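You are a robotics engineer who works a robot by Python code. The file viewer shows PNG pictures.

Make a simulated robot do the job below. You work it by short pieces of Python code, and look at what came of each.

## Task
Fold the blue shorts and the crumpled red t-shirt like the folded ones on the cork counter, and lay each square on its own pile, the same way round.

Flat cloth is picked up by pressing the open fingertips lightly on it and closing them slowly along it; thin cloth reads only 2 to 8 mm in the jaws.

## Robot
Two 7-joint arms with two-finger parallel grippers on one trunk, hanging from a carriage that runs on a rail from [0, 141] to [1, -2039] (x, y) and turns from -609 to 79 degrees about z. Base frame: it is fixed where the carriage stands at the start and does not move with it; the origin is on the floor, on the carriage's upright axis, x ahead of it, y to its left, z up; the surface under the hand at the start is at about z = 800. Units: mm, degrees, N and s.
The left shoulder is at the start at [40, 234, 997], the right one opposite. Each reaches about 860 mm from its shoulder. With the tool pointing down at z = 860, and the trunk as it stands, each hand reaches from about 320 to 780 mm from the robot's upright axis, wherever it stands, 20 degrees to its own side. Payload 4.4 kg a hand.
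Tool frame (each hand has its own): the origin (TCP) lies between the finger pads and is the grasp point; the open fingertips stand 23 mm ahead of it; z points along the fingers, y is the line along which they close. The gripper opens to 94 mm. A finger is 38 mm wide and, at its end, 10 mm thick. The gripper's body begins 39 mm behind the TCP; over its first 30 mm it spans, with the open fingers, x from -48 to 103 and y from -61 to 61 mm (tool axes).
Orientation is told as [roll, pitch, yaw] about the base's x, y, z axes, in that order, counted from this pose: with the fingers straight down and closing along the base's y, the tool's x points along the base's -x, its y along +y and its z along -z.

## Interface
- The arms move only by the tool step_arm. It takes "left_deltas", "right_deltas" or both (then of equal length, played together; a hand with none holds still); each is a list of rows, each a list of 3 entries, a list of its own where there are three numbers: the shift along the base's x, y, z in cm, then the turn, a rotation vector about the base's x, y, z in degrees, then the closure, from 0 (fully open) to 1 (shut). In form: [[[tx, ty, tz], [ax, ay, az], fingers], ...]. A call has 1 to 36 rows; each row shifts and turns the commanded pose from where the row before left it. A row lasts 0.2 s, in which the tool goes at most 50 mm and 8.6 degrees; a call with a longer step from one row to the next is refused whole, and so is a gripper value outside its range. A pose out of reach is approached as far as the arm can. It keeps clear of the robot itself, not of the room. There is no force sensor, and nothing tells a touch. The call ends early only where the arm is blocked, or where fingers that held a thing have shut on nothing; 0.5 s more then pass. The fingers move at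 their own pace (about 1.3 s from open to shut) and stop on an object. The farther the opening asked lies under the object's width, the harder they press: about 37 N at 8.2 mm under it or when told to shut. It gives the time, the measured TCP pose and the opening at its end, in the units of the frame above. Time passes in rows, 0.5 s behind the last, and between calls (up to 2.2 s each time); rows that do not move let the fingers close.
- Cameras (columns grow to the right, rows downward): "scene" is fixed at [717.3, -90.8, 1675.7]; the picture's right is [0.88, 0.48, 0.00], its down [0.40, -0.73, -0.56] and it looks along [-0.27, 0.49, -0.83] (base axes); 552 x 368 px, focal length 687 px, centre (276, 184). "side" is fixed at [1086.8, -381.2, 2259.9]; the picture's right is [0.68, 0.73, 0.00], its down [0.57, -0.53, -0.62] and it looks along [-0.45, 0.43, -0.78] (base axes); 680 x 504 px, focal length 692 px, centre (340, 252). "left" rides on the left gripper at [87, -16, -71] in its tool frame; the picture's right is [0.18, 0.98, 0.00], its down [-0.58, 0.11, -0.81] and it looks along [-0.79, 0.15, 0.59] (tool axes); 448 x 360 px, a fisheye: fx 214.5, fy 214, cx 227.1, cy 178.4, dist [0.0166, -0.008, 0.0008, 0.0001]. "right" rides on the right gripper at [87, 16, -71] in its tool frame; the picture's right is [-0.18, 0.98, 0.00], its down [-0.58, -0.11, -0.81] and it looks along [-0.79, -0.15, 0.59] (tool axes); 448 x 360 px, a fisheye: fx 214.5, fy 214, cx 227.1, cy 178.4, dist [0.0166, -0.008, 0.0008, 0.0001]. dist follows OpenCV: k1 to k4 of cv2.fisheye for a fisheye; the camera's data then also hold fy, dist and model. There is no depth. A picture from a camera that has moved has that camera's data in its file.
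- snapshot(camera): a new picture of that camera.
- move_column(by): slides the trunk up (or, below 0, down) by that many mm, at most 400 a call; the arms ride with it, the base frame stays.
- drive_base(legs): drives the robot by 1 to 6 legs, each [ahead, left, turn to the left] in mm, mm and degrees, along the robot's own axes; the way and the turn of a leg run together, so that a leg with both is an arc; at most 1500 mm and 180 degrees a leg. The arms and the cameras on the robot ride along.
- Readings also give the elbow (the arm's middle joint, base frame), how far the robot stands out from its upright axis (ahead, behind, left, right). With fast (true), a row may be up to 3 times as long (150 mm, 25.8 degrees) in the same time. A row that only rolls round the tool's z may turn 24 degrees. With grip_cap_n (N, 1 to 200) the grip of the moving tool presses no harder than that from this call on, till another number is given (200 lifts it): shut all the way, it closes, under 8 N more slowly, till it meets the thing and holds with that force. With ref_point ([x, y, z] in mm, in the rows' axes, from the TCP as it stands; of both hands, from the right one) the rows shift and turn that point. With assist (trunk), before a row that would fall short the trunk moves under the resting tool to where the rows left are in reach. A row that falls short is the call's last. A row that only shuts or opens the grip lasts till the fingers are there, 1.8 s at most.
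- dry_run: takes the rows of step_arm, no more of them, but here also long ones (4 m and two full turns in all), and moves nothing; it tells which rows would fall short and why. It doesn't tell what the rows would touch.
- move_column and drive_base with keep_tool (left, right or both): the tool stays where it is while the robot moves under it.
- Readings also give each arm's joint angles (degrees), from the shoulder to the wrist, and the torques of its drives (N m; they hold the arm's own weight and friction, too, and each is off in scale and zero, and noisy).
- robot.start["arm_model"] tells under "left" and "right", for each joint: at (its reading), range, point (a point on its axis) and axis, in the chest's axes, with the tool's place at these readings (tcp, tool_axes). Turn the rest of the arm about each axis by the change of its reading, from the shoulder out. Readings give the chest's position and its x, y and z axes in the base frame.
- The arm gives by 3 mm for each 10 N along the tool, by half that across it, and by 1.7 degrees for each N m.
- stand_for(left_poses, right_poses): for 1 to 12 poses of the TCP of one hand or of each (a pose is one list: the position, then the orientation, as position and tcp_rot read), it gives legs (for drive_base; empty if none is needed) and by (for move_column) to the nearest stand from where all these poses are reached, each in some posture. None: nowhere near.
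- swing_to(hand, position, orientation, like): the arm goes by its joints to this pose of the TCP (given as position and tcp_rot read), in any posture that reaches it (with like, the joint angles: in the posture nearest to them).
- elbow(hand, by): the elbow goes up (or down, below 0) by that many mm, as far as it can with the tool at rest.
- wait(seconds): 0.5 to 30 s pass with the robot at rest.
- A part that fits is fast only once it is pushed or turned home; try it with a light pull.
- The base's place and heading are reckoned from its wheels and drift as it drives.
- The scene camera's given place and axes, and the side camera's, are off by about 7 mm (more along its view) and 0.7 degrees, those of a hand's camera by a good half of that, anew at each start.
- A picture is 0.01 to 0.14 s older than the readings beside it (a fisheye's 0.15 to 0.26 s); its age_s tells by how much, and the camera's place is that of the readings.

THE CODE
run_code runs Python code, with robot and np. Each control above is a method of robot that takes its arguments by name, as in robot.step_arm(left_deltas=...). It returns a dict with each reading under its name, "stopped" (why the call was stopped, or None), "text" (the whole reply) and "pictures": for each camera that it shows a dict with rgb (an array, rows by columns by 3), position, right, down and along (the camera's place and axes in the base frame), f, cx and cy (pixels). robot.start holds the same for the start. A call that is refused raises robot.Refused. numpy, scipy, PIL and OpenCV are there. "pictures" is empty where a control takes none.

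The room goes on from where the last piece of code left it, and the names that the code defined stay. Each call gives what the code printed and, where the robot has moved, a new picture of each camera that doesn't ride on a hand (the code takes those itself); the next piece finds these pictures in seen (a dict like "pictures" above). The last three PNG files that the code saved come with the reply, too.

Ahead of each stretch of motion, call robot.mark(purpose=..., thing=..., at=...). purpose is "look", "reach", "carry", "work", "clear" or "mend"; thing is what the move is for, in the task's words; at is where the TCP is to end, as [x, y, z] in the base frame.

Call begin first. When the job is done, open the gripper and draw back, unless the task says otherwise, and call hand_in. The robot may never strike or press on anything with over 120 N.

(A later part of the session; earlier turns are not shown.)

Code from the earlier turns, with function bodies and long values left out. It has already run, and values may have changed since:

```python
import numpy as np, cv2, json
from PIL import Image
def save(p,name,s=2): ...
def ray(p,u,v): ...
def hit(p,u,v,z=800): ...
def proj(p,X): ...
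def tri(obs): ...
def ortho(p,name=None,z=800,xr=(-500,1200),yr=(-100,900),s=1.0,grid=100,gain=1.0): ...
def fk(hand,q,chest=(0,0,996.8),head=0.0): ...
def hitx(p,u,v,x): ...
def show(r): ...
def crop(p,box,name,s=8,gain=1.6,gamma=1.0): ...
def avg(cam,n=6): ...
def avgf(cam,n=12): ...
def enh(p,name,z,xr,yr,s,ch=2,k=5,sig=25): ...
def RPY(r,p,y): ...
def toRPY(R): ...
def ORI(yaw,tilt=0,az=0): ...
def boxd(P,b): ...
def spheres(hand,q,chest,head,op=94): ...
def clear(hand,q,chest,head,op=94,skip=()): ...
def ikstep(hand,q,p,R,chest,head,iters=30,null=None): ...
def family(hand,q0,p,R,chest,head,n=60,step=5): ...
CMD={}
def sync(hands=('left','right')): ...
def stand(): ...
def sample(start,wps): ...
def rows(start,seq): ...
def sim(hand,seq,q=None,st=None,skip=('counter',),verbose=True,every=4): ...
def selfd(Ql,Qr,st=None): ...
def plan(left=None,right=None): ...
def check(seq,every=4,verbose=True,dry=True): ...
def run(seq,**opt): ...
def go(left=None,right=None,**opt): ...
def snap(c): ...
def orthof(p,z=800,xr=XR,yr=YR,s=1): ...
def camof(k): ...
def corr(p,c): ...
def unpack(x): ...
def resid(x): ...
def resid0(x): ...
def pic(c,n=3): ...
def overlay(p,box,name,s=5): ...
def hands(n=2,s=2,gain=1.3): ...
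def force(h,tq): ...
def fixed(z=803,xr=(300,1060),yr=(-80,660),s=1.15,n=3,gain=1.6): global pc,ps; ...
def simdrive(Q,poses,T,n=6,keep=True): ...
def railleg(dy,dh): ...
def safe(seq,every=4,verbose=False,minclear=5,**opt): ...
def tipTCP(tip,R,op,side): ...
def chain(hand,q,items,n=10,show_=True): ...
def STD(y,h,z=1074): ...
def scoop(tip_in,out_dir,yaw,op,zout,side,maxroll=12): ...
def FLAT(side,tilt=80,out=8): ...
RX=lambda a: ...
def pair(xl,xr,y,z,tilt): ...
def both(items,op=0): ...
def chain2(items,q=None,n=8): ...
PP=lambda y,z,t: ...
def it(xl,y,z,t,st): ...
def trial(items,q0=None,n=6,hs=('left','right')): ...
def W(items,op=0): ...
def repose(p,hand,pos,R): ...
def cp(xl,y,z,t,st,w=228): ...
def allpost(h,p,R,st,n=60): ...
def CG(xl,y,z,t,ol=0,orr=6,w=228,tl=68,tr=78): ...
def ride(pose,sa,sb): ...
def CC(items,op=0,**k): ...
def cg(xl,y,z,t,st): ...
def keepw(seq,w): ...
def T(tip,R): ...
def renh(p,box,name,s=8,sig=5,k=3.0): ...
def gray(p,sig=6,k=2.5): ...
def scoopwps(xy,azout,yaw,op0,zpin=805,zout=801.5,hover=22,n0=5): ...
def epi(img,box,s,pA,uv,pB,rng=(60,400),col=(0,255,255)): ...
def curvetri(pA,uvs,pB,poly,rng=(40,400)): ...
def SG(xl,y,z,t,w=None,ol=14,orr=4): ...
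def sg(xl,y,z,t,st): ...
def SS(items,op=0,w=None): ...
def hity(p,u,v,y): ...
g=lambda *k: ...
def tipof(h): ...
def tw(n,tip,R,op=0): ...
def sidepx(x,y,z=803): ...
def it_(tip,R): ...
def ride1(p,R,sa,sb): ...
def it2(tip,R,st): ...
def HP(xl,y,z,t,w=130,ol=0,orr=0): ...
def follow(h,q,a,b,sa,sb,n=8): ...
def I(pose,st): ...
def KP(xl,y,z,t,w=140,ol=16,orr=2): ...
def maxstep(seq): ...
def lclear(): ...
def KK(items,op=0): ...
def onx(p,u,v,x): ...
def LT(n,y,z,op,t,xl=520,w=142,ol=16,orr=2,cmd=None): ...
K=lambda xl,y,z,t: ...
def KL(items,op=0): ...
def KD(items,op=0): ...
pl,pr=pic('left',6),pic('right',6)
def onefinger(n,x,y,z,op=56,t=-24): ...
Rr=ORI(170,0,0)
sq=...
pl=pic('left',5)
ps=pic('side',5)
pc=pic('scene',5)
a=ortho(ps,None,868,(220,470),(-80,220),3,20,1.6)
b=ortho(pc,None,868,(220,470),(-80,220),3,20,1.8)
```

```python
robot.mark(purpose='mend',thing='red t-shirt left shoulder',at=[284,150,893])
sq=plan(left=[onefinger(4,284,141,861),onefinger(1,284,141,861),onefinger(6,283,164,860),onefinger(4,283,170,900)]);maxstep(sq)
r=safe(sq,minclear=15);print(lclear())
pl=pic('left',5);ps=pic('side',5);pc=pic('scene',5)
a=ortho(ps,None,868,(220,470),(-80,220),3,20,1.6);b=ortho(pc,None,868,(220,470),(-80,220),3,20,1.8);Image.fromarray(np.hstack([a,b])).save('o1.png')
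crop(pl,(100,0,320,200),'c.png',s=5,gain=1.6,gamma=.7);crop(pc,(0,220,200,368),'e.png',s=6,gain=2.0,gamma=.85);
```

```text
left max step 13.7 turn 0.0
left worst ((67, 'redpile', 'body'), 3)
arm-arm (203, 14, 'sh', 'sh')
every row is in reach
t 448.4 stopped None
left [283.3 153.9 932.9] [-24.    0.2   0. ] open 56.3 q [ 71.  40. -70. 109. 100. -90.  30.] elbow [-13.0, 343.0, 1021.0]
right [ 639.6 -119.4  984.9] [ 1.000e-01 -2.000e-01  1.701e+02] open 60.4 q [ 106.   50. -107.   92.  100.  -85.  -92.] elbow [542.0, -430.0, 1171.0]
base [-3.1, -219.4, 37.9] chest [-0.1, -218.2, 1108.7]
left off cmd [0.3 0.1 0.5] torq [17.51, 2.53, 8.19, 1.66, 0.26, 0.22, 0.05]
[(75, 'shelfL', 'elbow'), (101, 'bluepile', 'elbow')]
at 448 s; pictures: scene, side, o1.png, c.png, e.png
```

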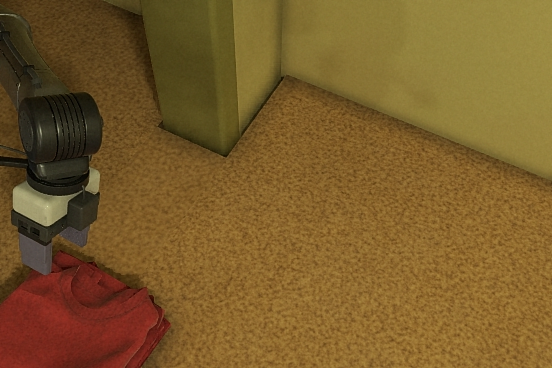

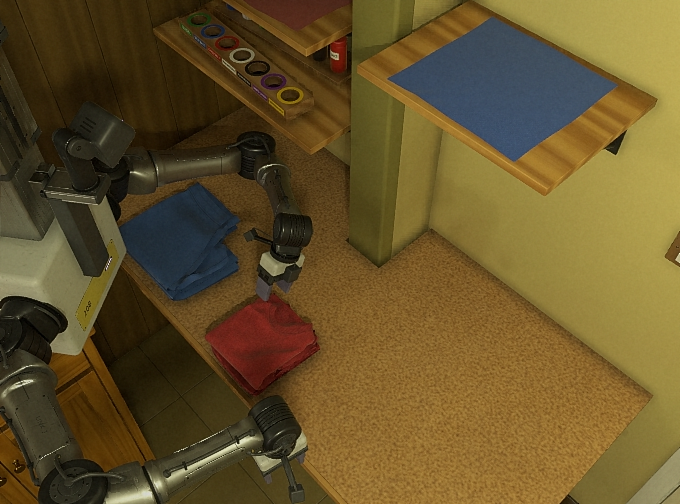

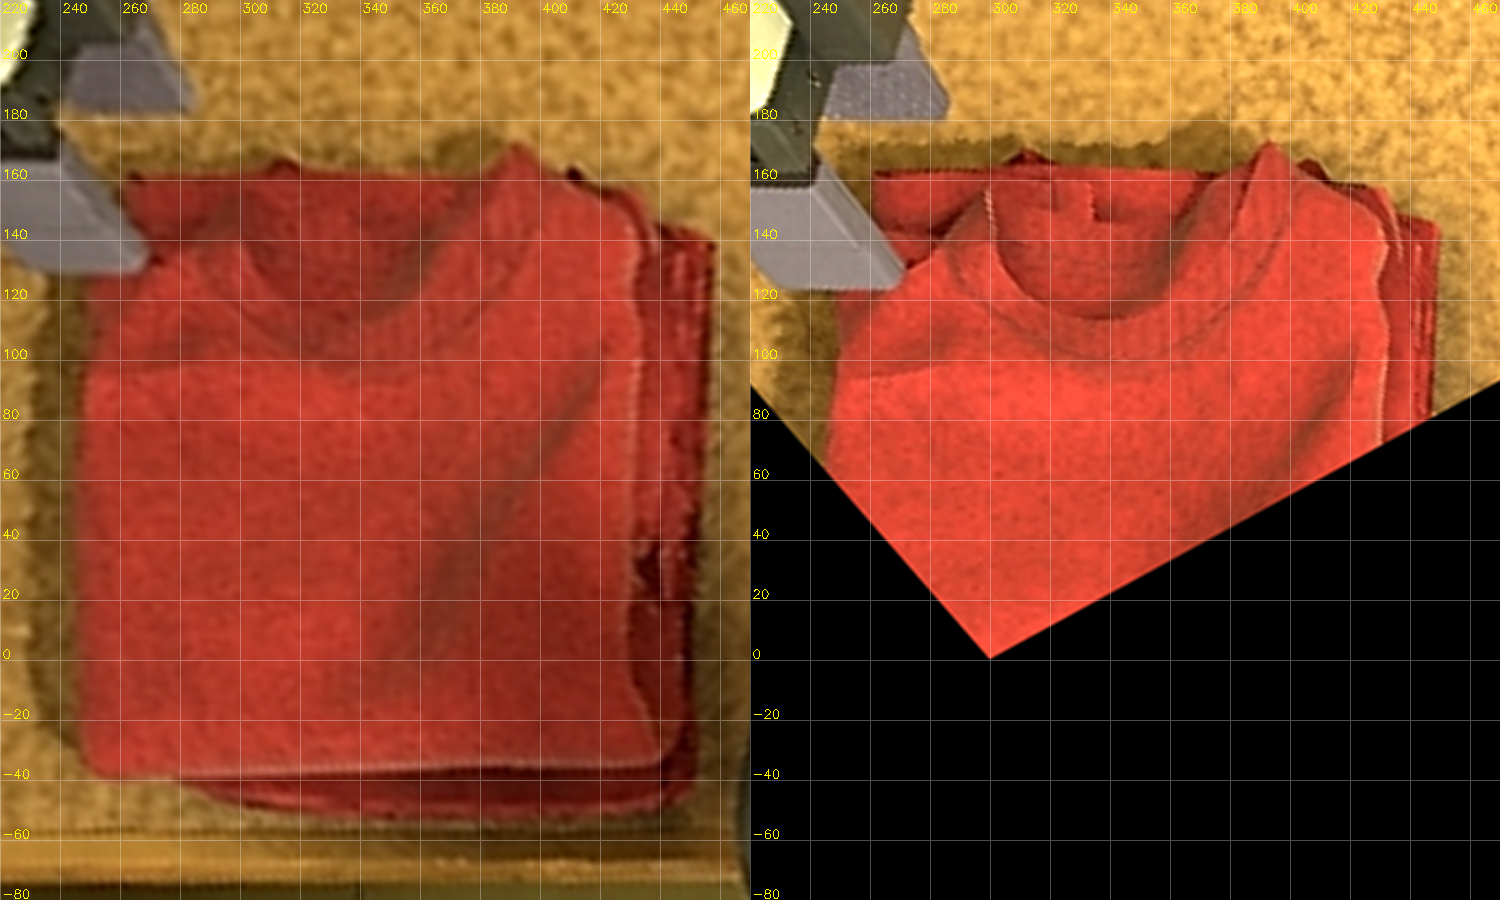

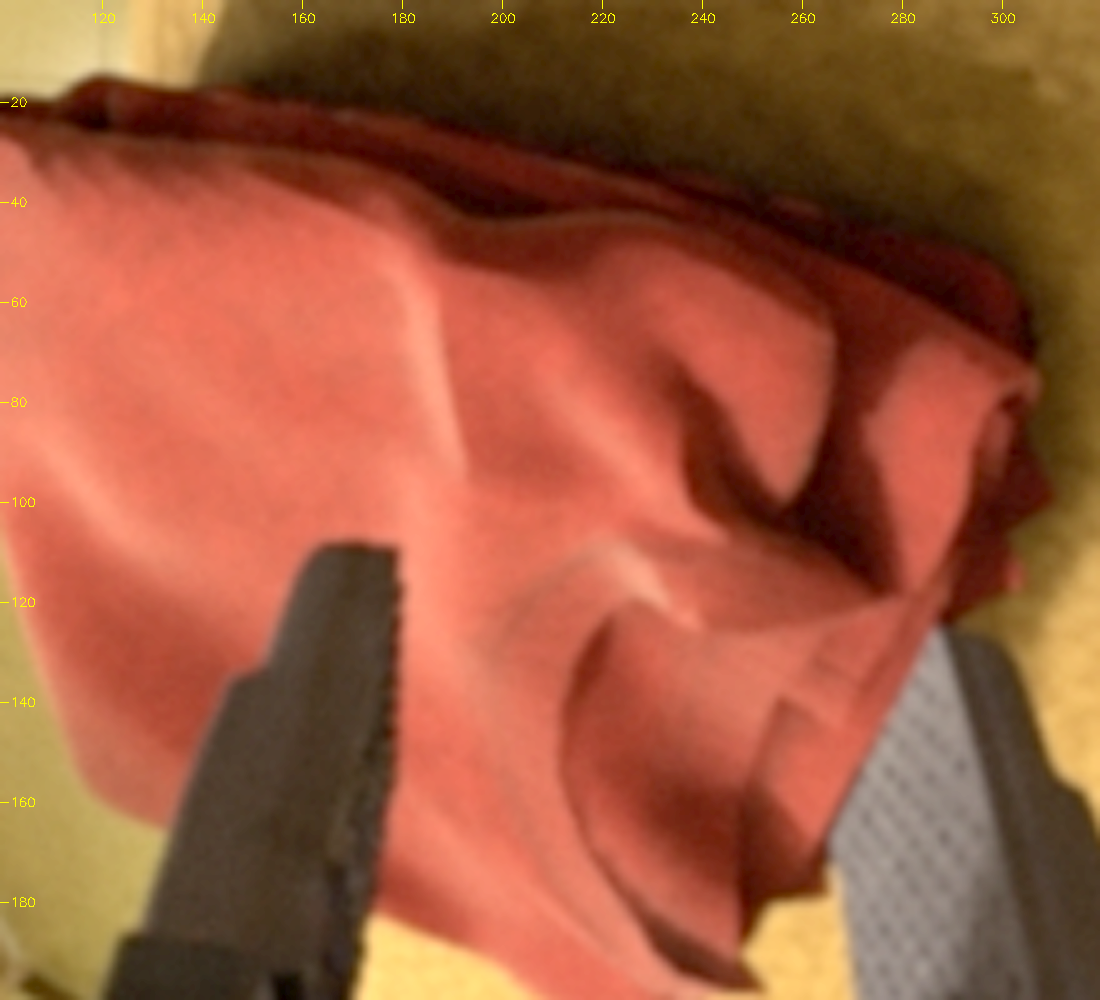

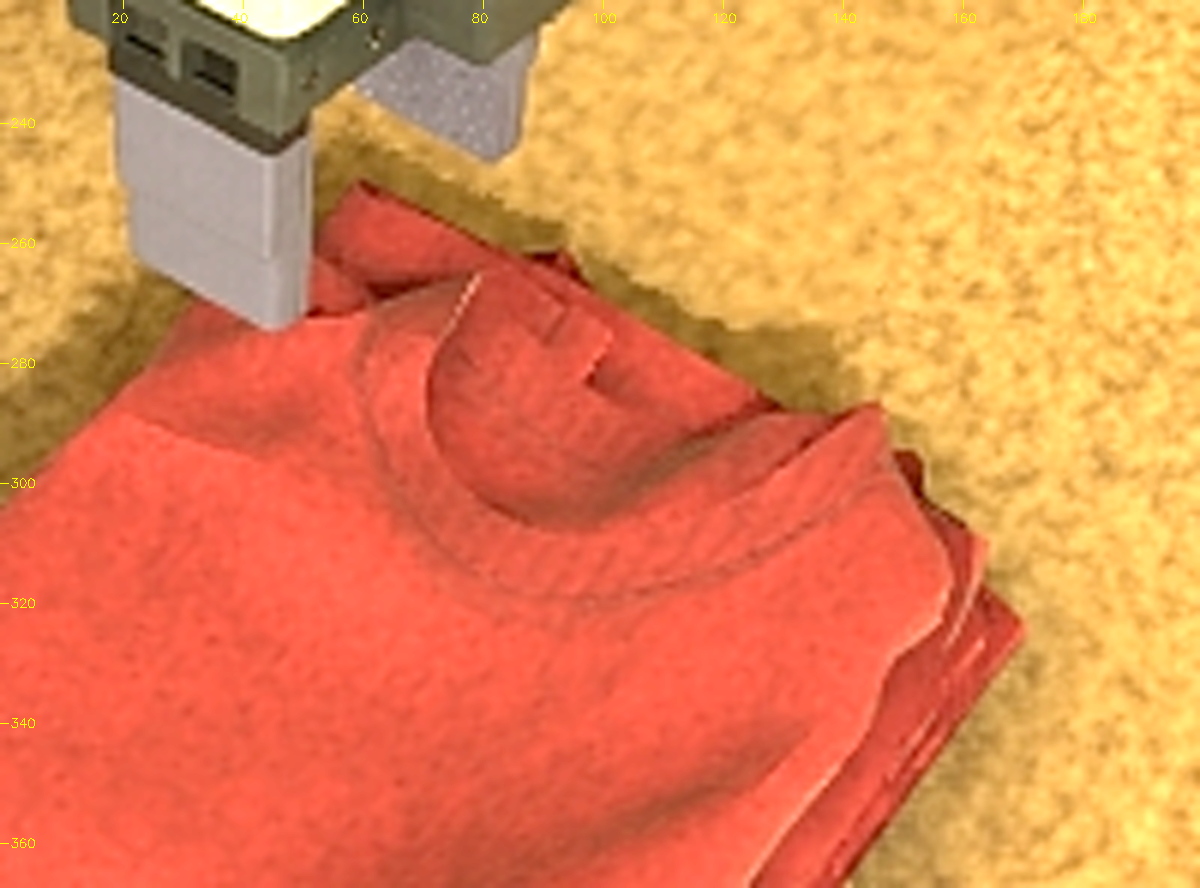

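```python
ps=pic('side',6)
ortho(ps,'o1.png',850,(-280,500),(-90,320),2.2,50,1.9)
crop(ps,(100,160,340,410),'c.png',s=5,gain=2.0,gamma=.85)
pr=pic('right',4);crop(pr,(200,60,448,260),'d.png',s=5,gain=1.2);
```

```text
at 448 s; pictures: o1.png, c.png, d.png
```

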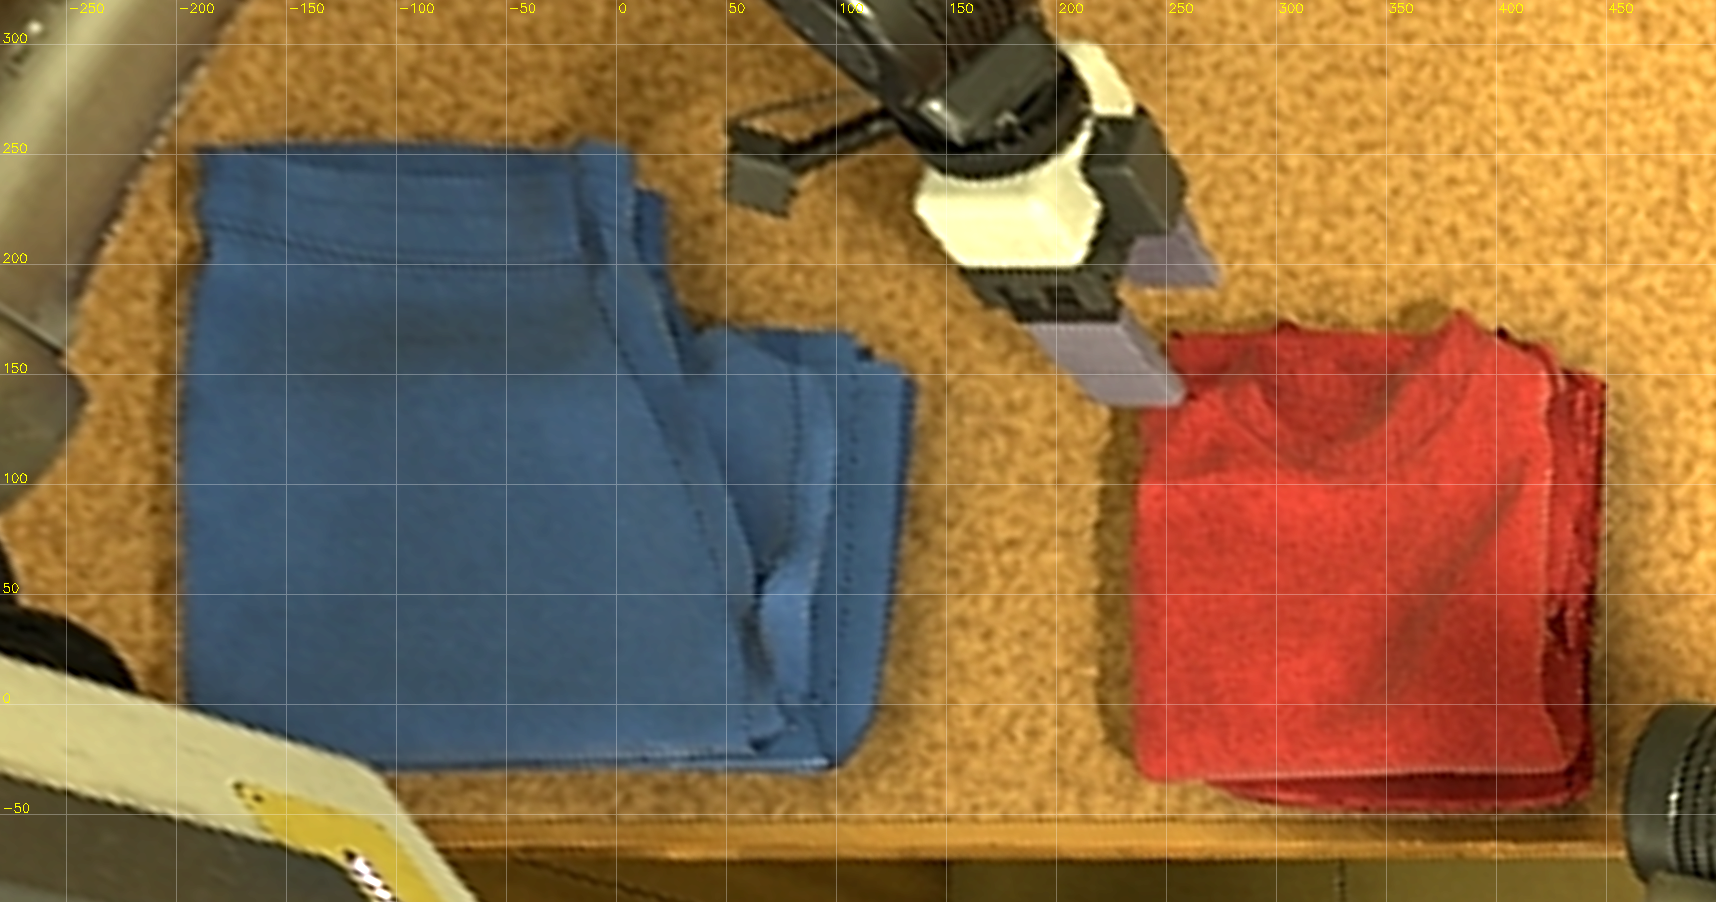

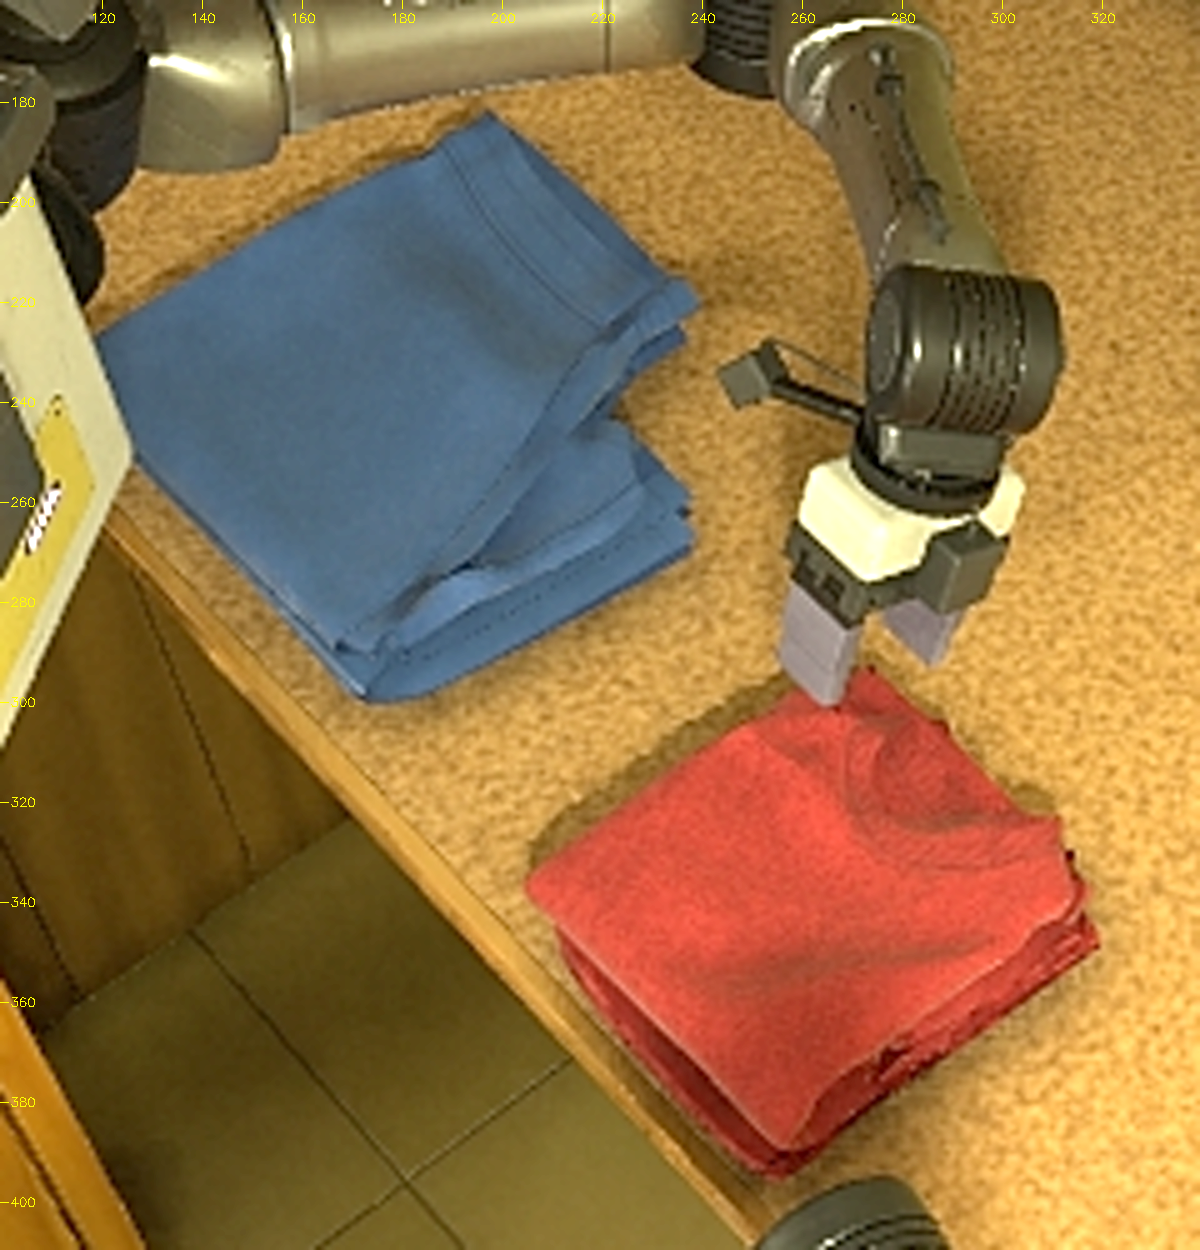

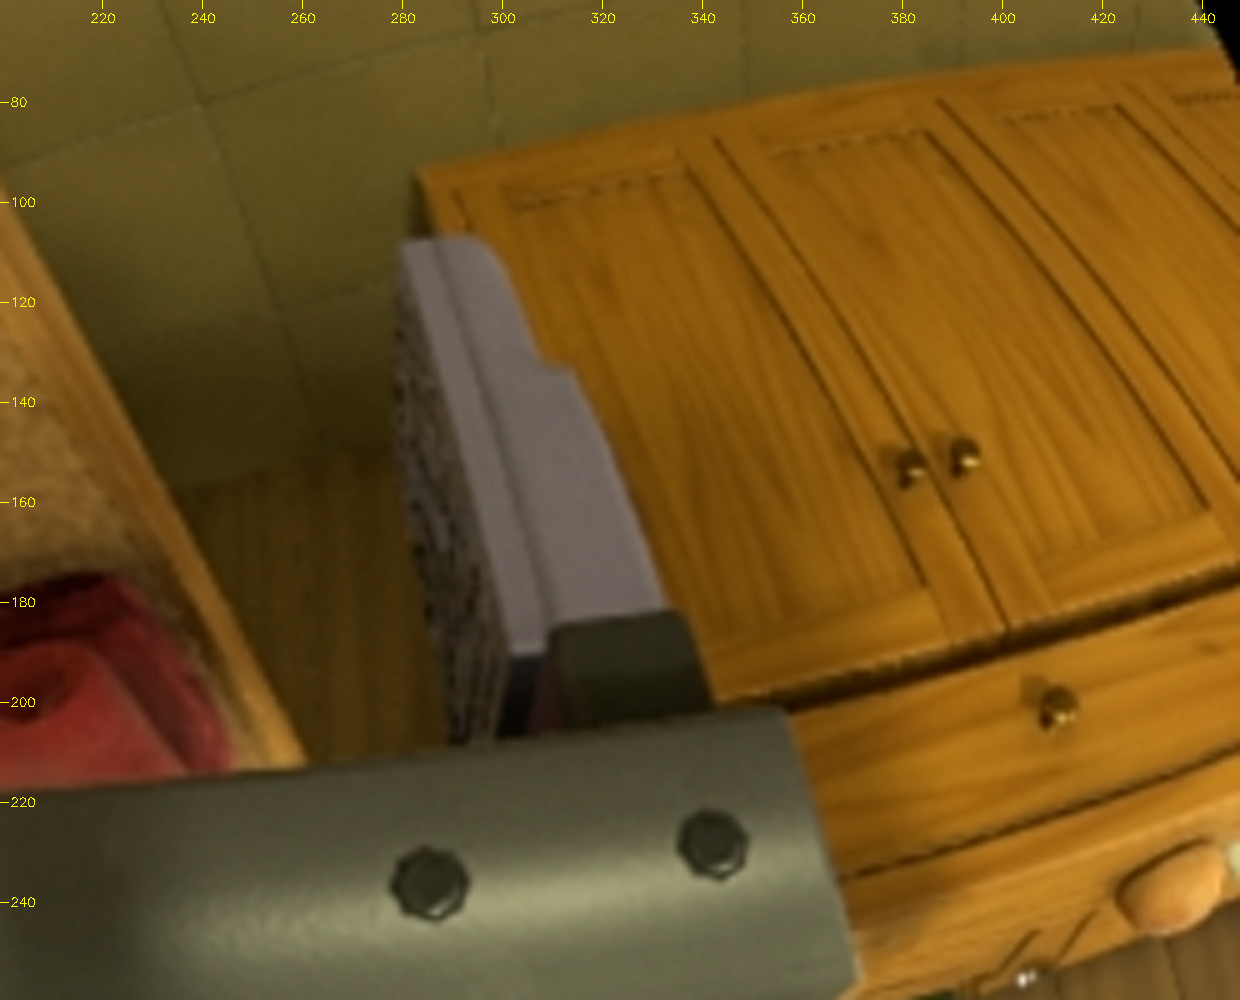

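```python
robot.mark(purpose='clear',thing='red t-shirt',at=[330,-110,985])
sq=plan(left=[(3,np.array([288,150,968.]),FLAT('left',-18,0),66),(5,np.array([330,60,985.]),ORI(0),80)],right=[(8,CMD['right'][0],CMD['right'][1],80)]);maxstep(sq)
r=safe(sq,minclear=20,verbose=True);print(lclear())
if r and not r['stopped']:
    r=show(robot.drive_base(legs=[railleg(-170,0)]));sync();print(r['text'][-120:])
    show(robot.wait(seconds=2))
    ps=pic('side',6);pc=pic('scene',6)
    ortho(ps,'o1.png',860,(-280,500),(-90,320),2.2,50,1.9);crop(pc,(0,220,200,368),'e.png',s=6,gain=2.0,gamma=.85)
    pl=pic('left',4);crop(pl,(180,0,448,220),'c.png',s=4,gain=1.3,gamma=.8)
```

```text
left max step 27.7 turn 3.6
right max step 0.0 turn 0.0
  left 3 [294. 140. 973.] [ 78.  36. -72. 111.  97. -95.  38.] el [  18.  339. 1054.] err 0 0 [(42, 'shelfL', 'elbow'), (129, 'bluepile', 'elbow')]
  left 7 [330.  60. 985.] [  85.   20.  -78.  111.   89. -101.   52.] el [ 110.  293. 1085.] err 0 0 [(22, 'shelfL', 'elbow'), (129, 'pillar', 'elbow')]
left worst ((22, 'shelfL', 'elbow'), 7)
  right 3 [ 640. -120.  985.] [ 106.   50. -107.   92.  100.  -85.  -92.] el [ 542. -431. 1171.] err 0 0 [(201, 'cab', 'sh'), (226, 'pot', 'sh')]
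  right 7 [ 640. -120.  985.] [ 106.   50. -107.   92.  100.  -85.  -92.] el [ 542. -431. 1171.] err 0 0 [(201, 'cab', 'sh'), (226, 'pot', 'sh')]
right worst ((201, 'cab', 'sh'), 0)
arm-arm (203, 7, 'sh', 'sh')
every row is in reach
t 450.7 stopped None
left [329.8  60.2 984.9] [0.  0.  0.2] open 80.2 q [ 87.  21. -80. 111.  90. -99.  52.] elbow [108.0, 295.0, 1096.0]
right [ 639.6 -119.7  985.3] [-1.000e-01  3.000e-01  1.701e+02] open 80.6 q [ 106.   50. -107.   92.  100.  -85.  -92.] elbow [541.9, -431.0, 1172.0]
base [-3.0, -219.4, 37.9] chest [-0.0, -218.3, 1110.1]
left off cmd [-0.2  0.2 -0.1] torq [18.34, 0.53, 8.44, 0.26, -0.04, 0.1, 0.02]
right off cmd [-0.4  0.3  0.3] torq [18.34, -2.44, 7.86, -2.37, 0.05, 0.08, 0.02]
[(12, 'shelfL', 'elbow'), (129, 'pillar', 'elbow')]
t 452.5 stopped None
left [ 330.2 -109.2  985. ] [-0.1  0.   0.2] open 80.2 q [ 87.  21. -80. 111.  90. -99.  52.] elbow [108.0, 126.0, 1096.0]
right [ 640.  -289.5  984.5] [-1.000e-01  2.000e-01  1.701e+02] open 80.6 q [ 106.   50. -107.   92.  100.  -84.  -92.] elbow [543.0, -600.0, 1172.0]
base [-0.9, -385.9, 37.8] chest [0.0, -387.9, 1110.0]
 position: [0.0, -387.9, 1110.0]
chest axes: [[0.7888, 0.6146, -0.0003], [-0.6146, 0.7888, -0.0003], [0.0, 0.0004, 1.0]]
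t 454.5 stopped None
left [ 330.2 -109.4  985.1] [-0.1  0.   0.2] open 80.2 q [ 87.  21. -80. 111.  90. -99.  52.] elbow [108.0, 125.0, 1096.0]
right [ 640.1 -289.6  984.6] [-1.000e-01  2.000e-01  1.701e+02] open 80.6 q [ 106.   50. -107.   92.  100.  -84.  -92.] elbow [543.0, -601.0, 1172.0]
base [1.8, -385.6, 37.7] chest [0.0, -388.1, 1110.1]
at 454 s; pictures: scene, side, o1.png, e.png, c.png
```

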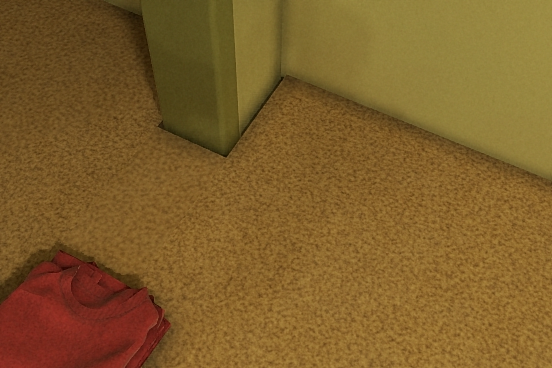

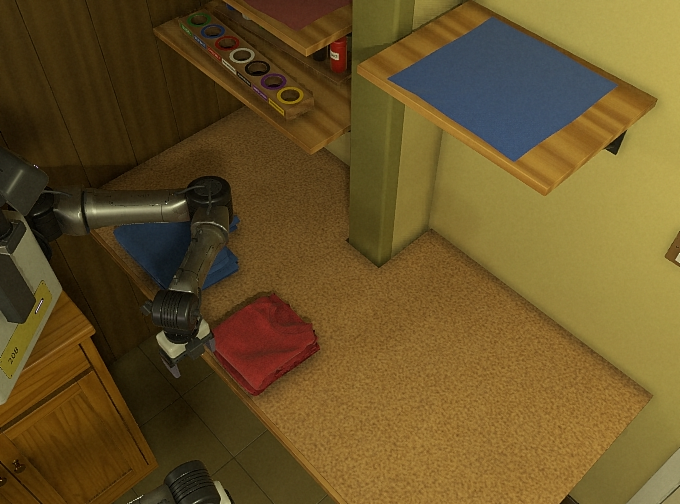

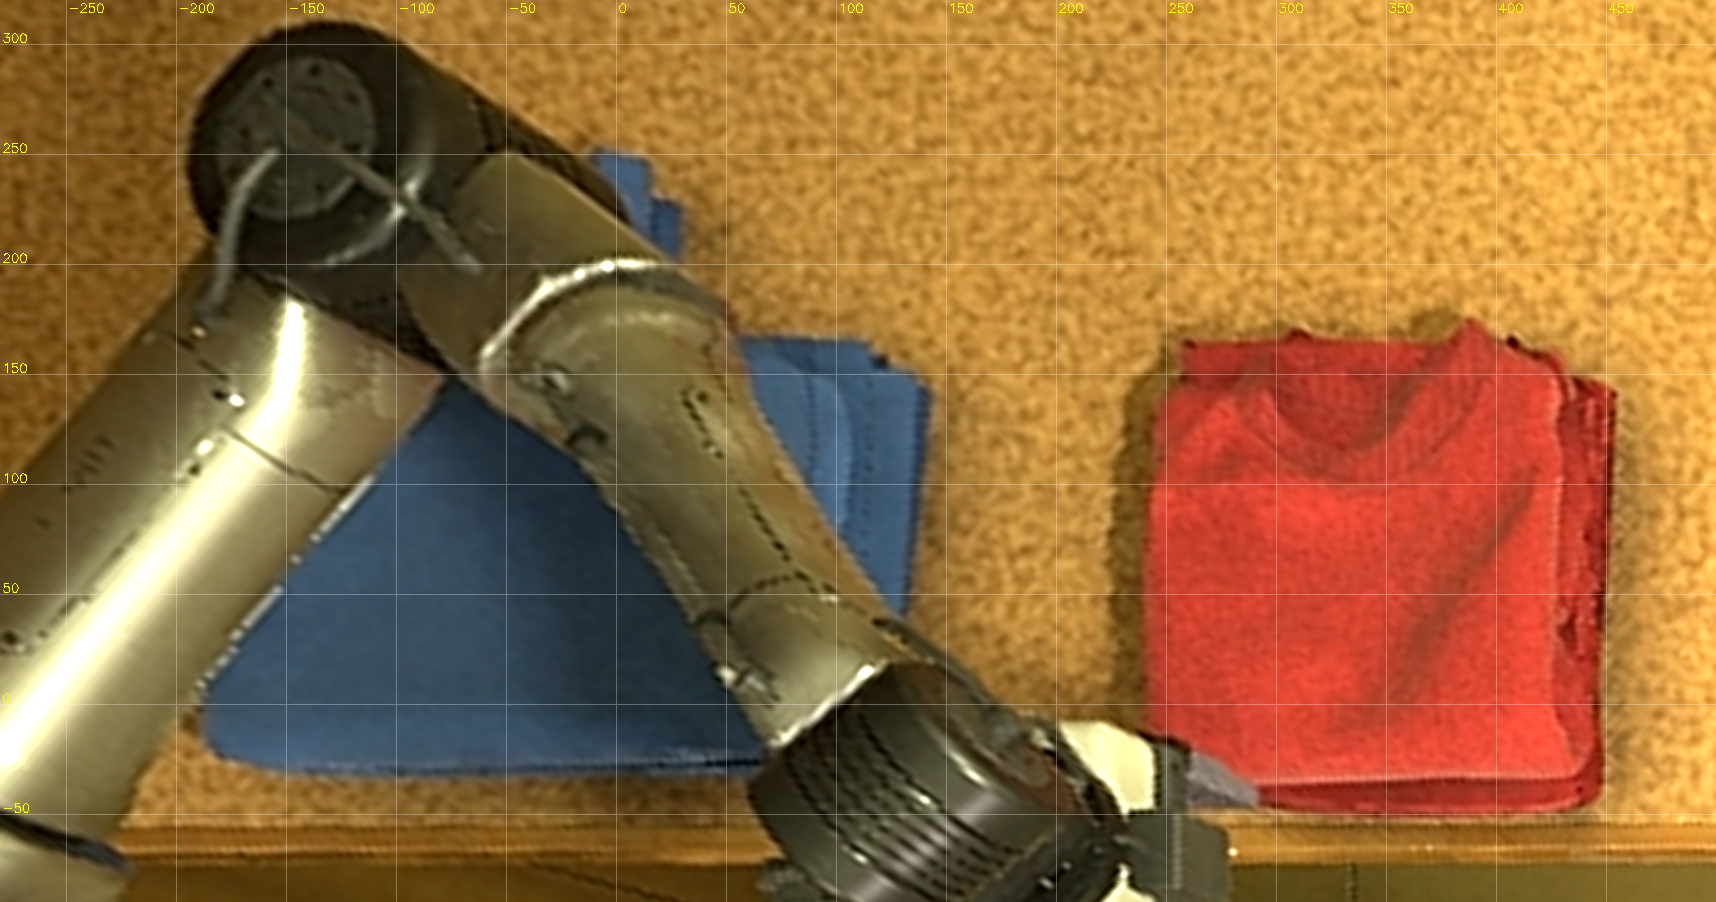

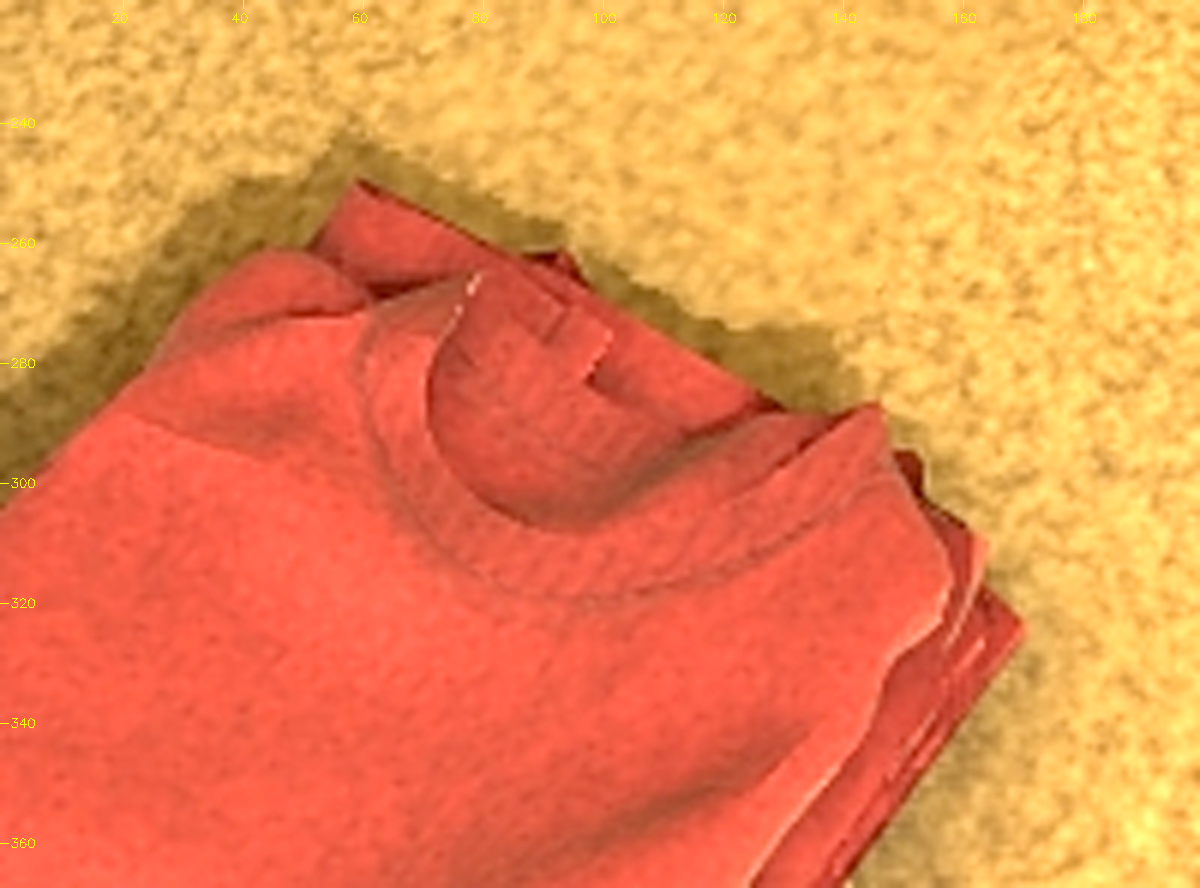

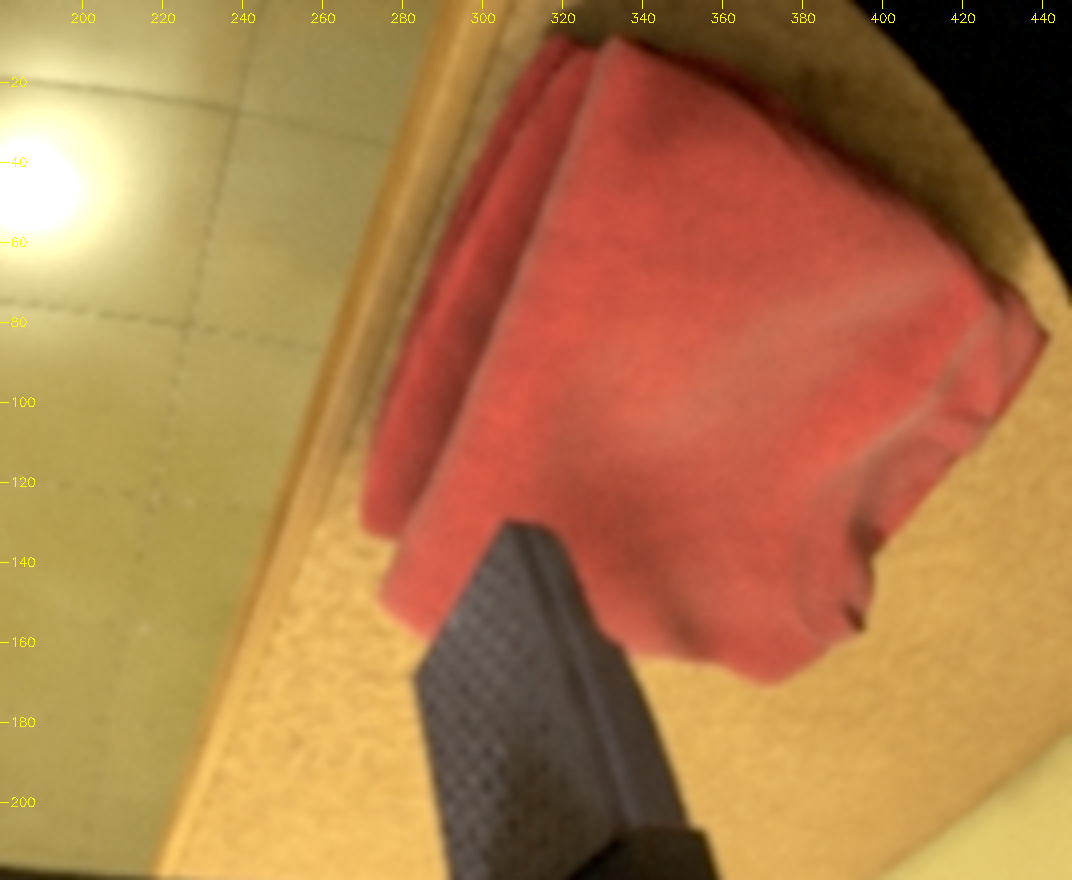

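Request:
hand_in()

```text
Handed in.
```

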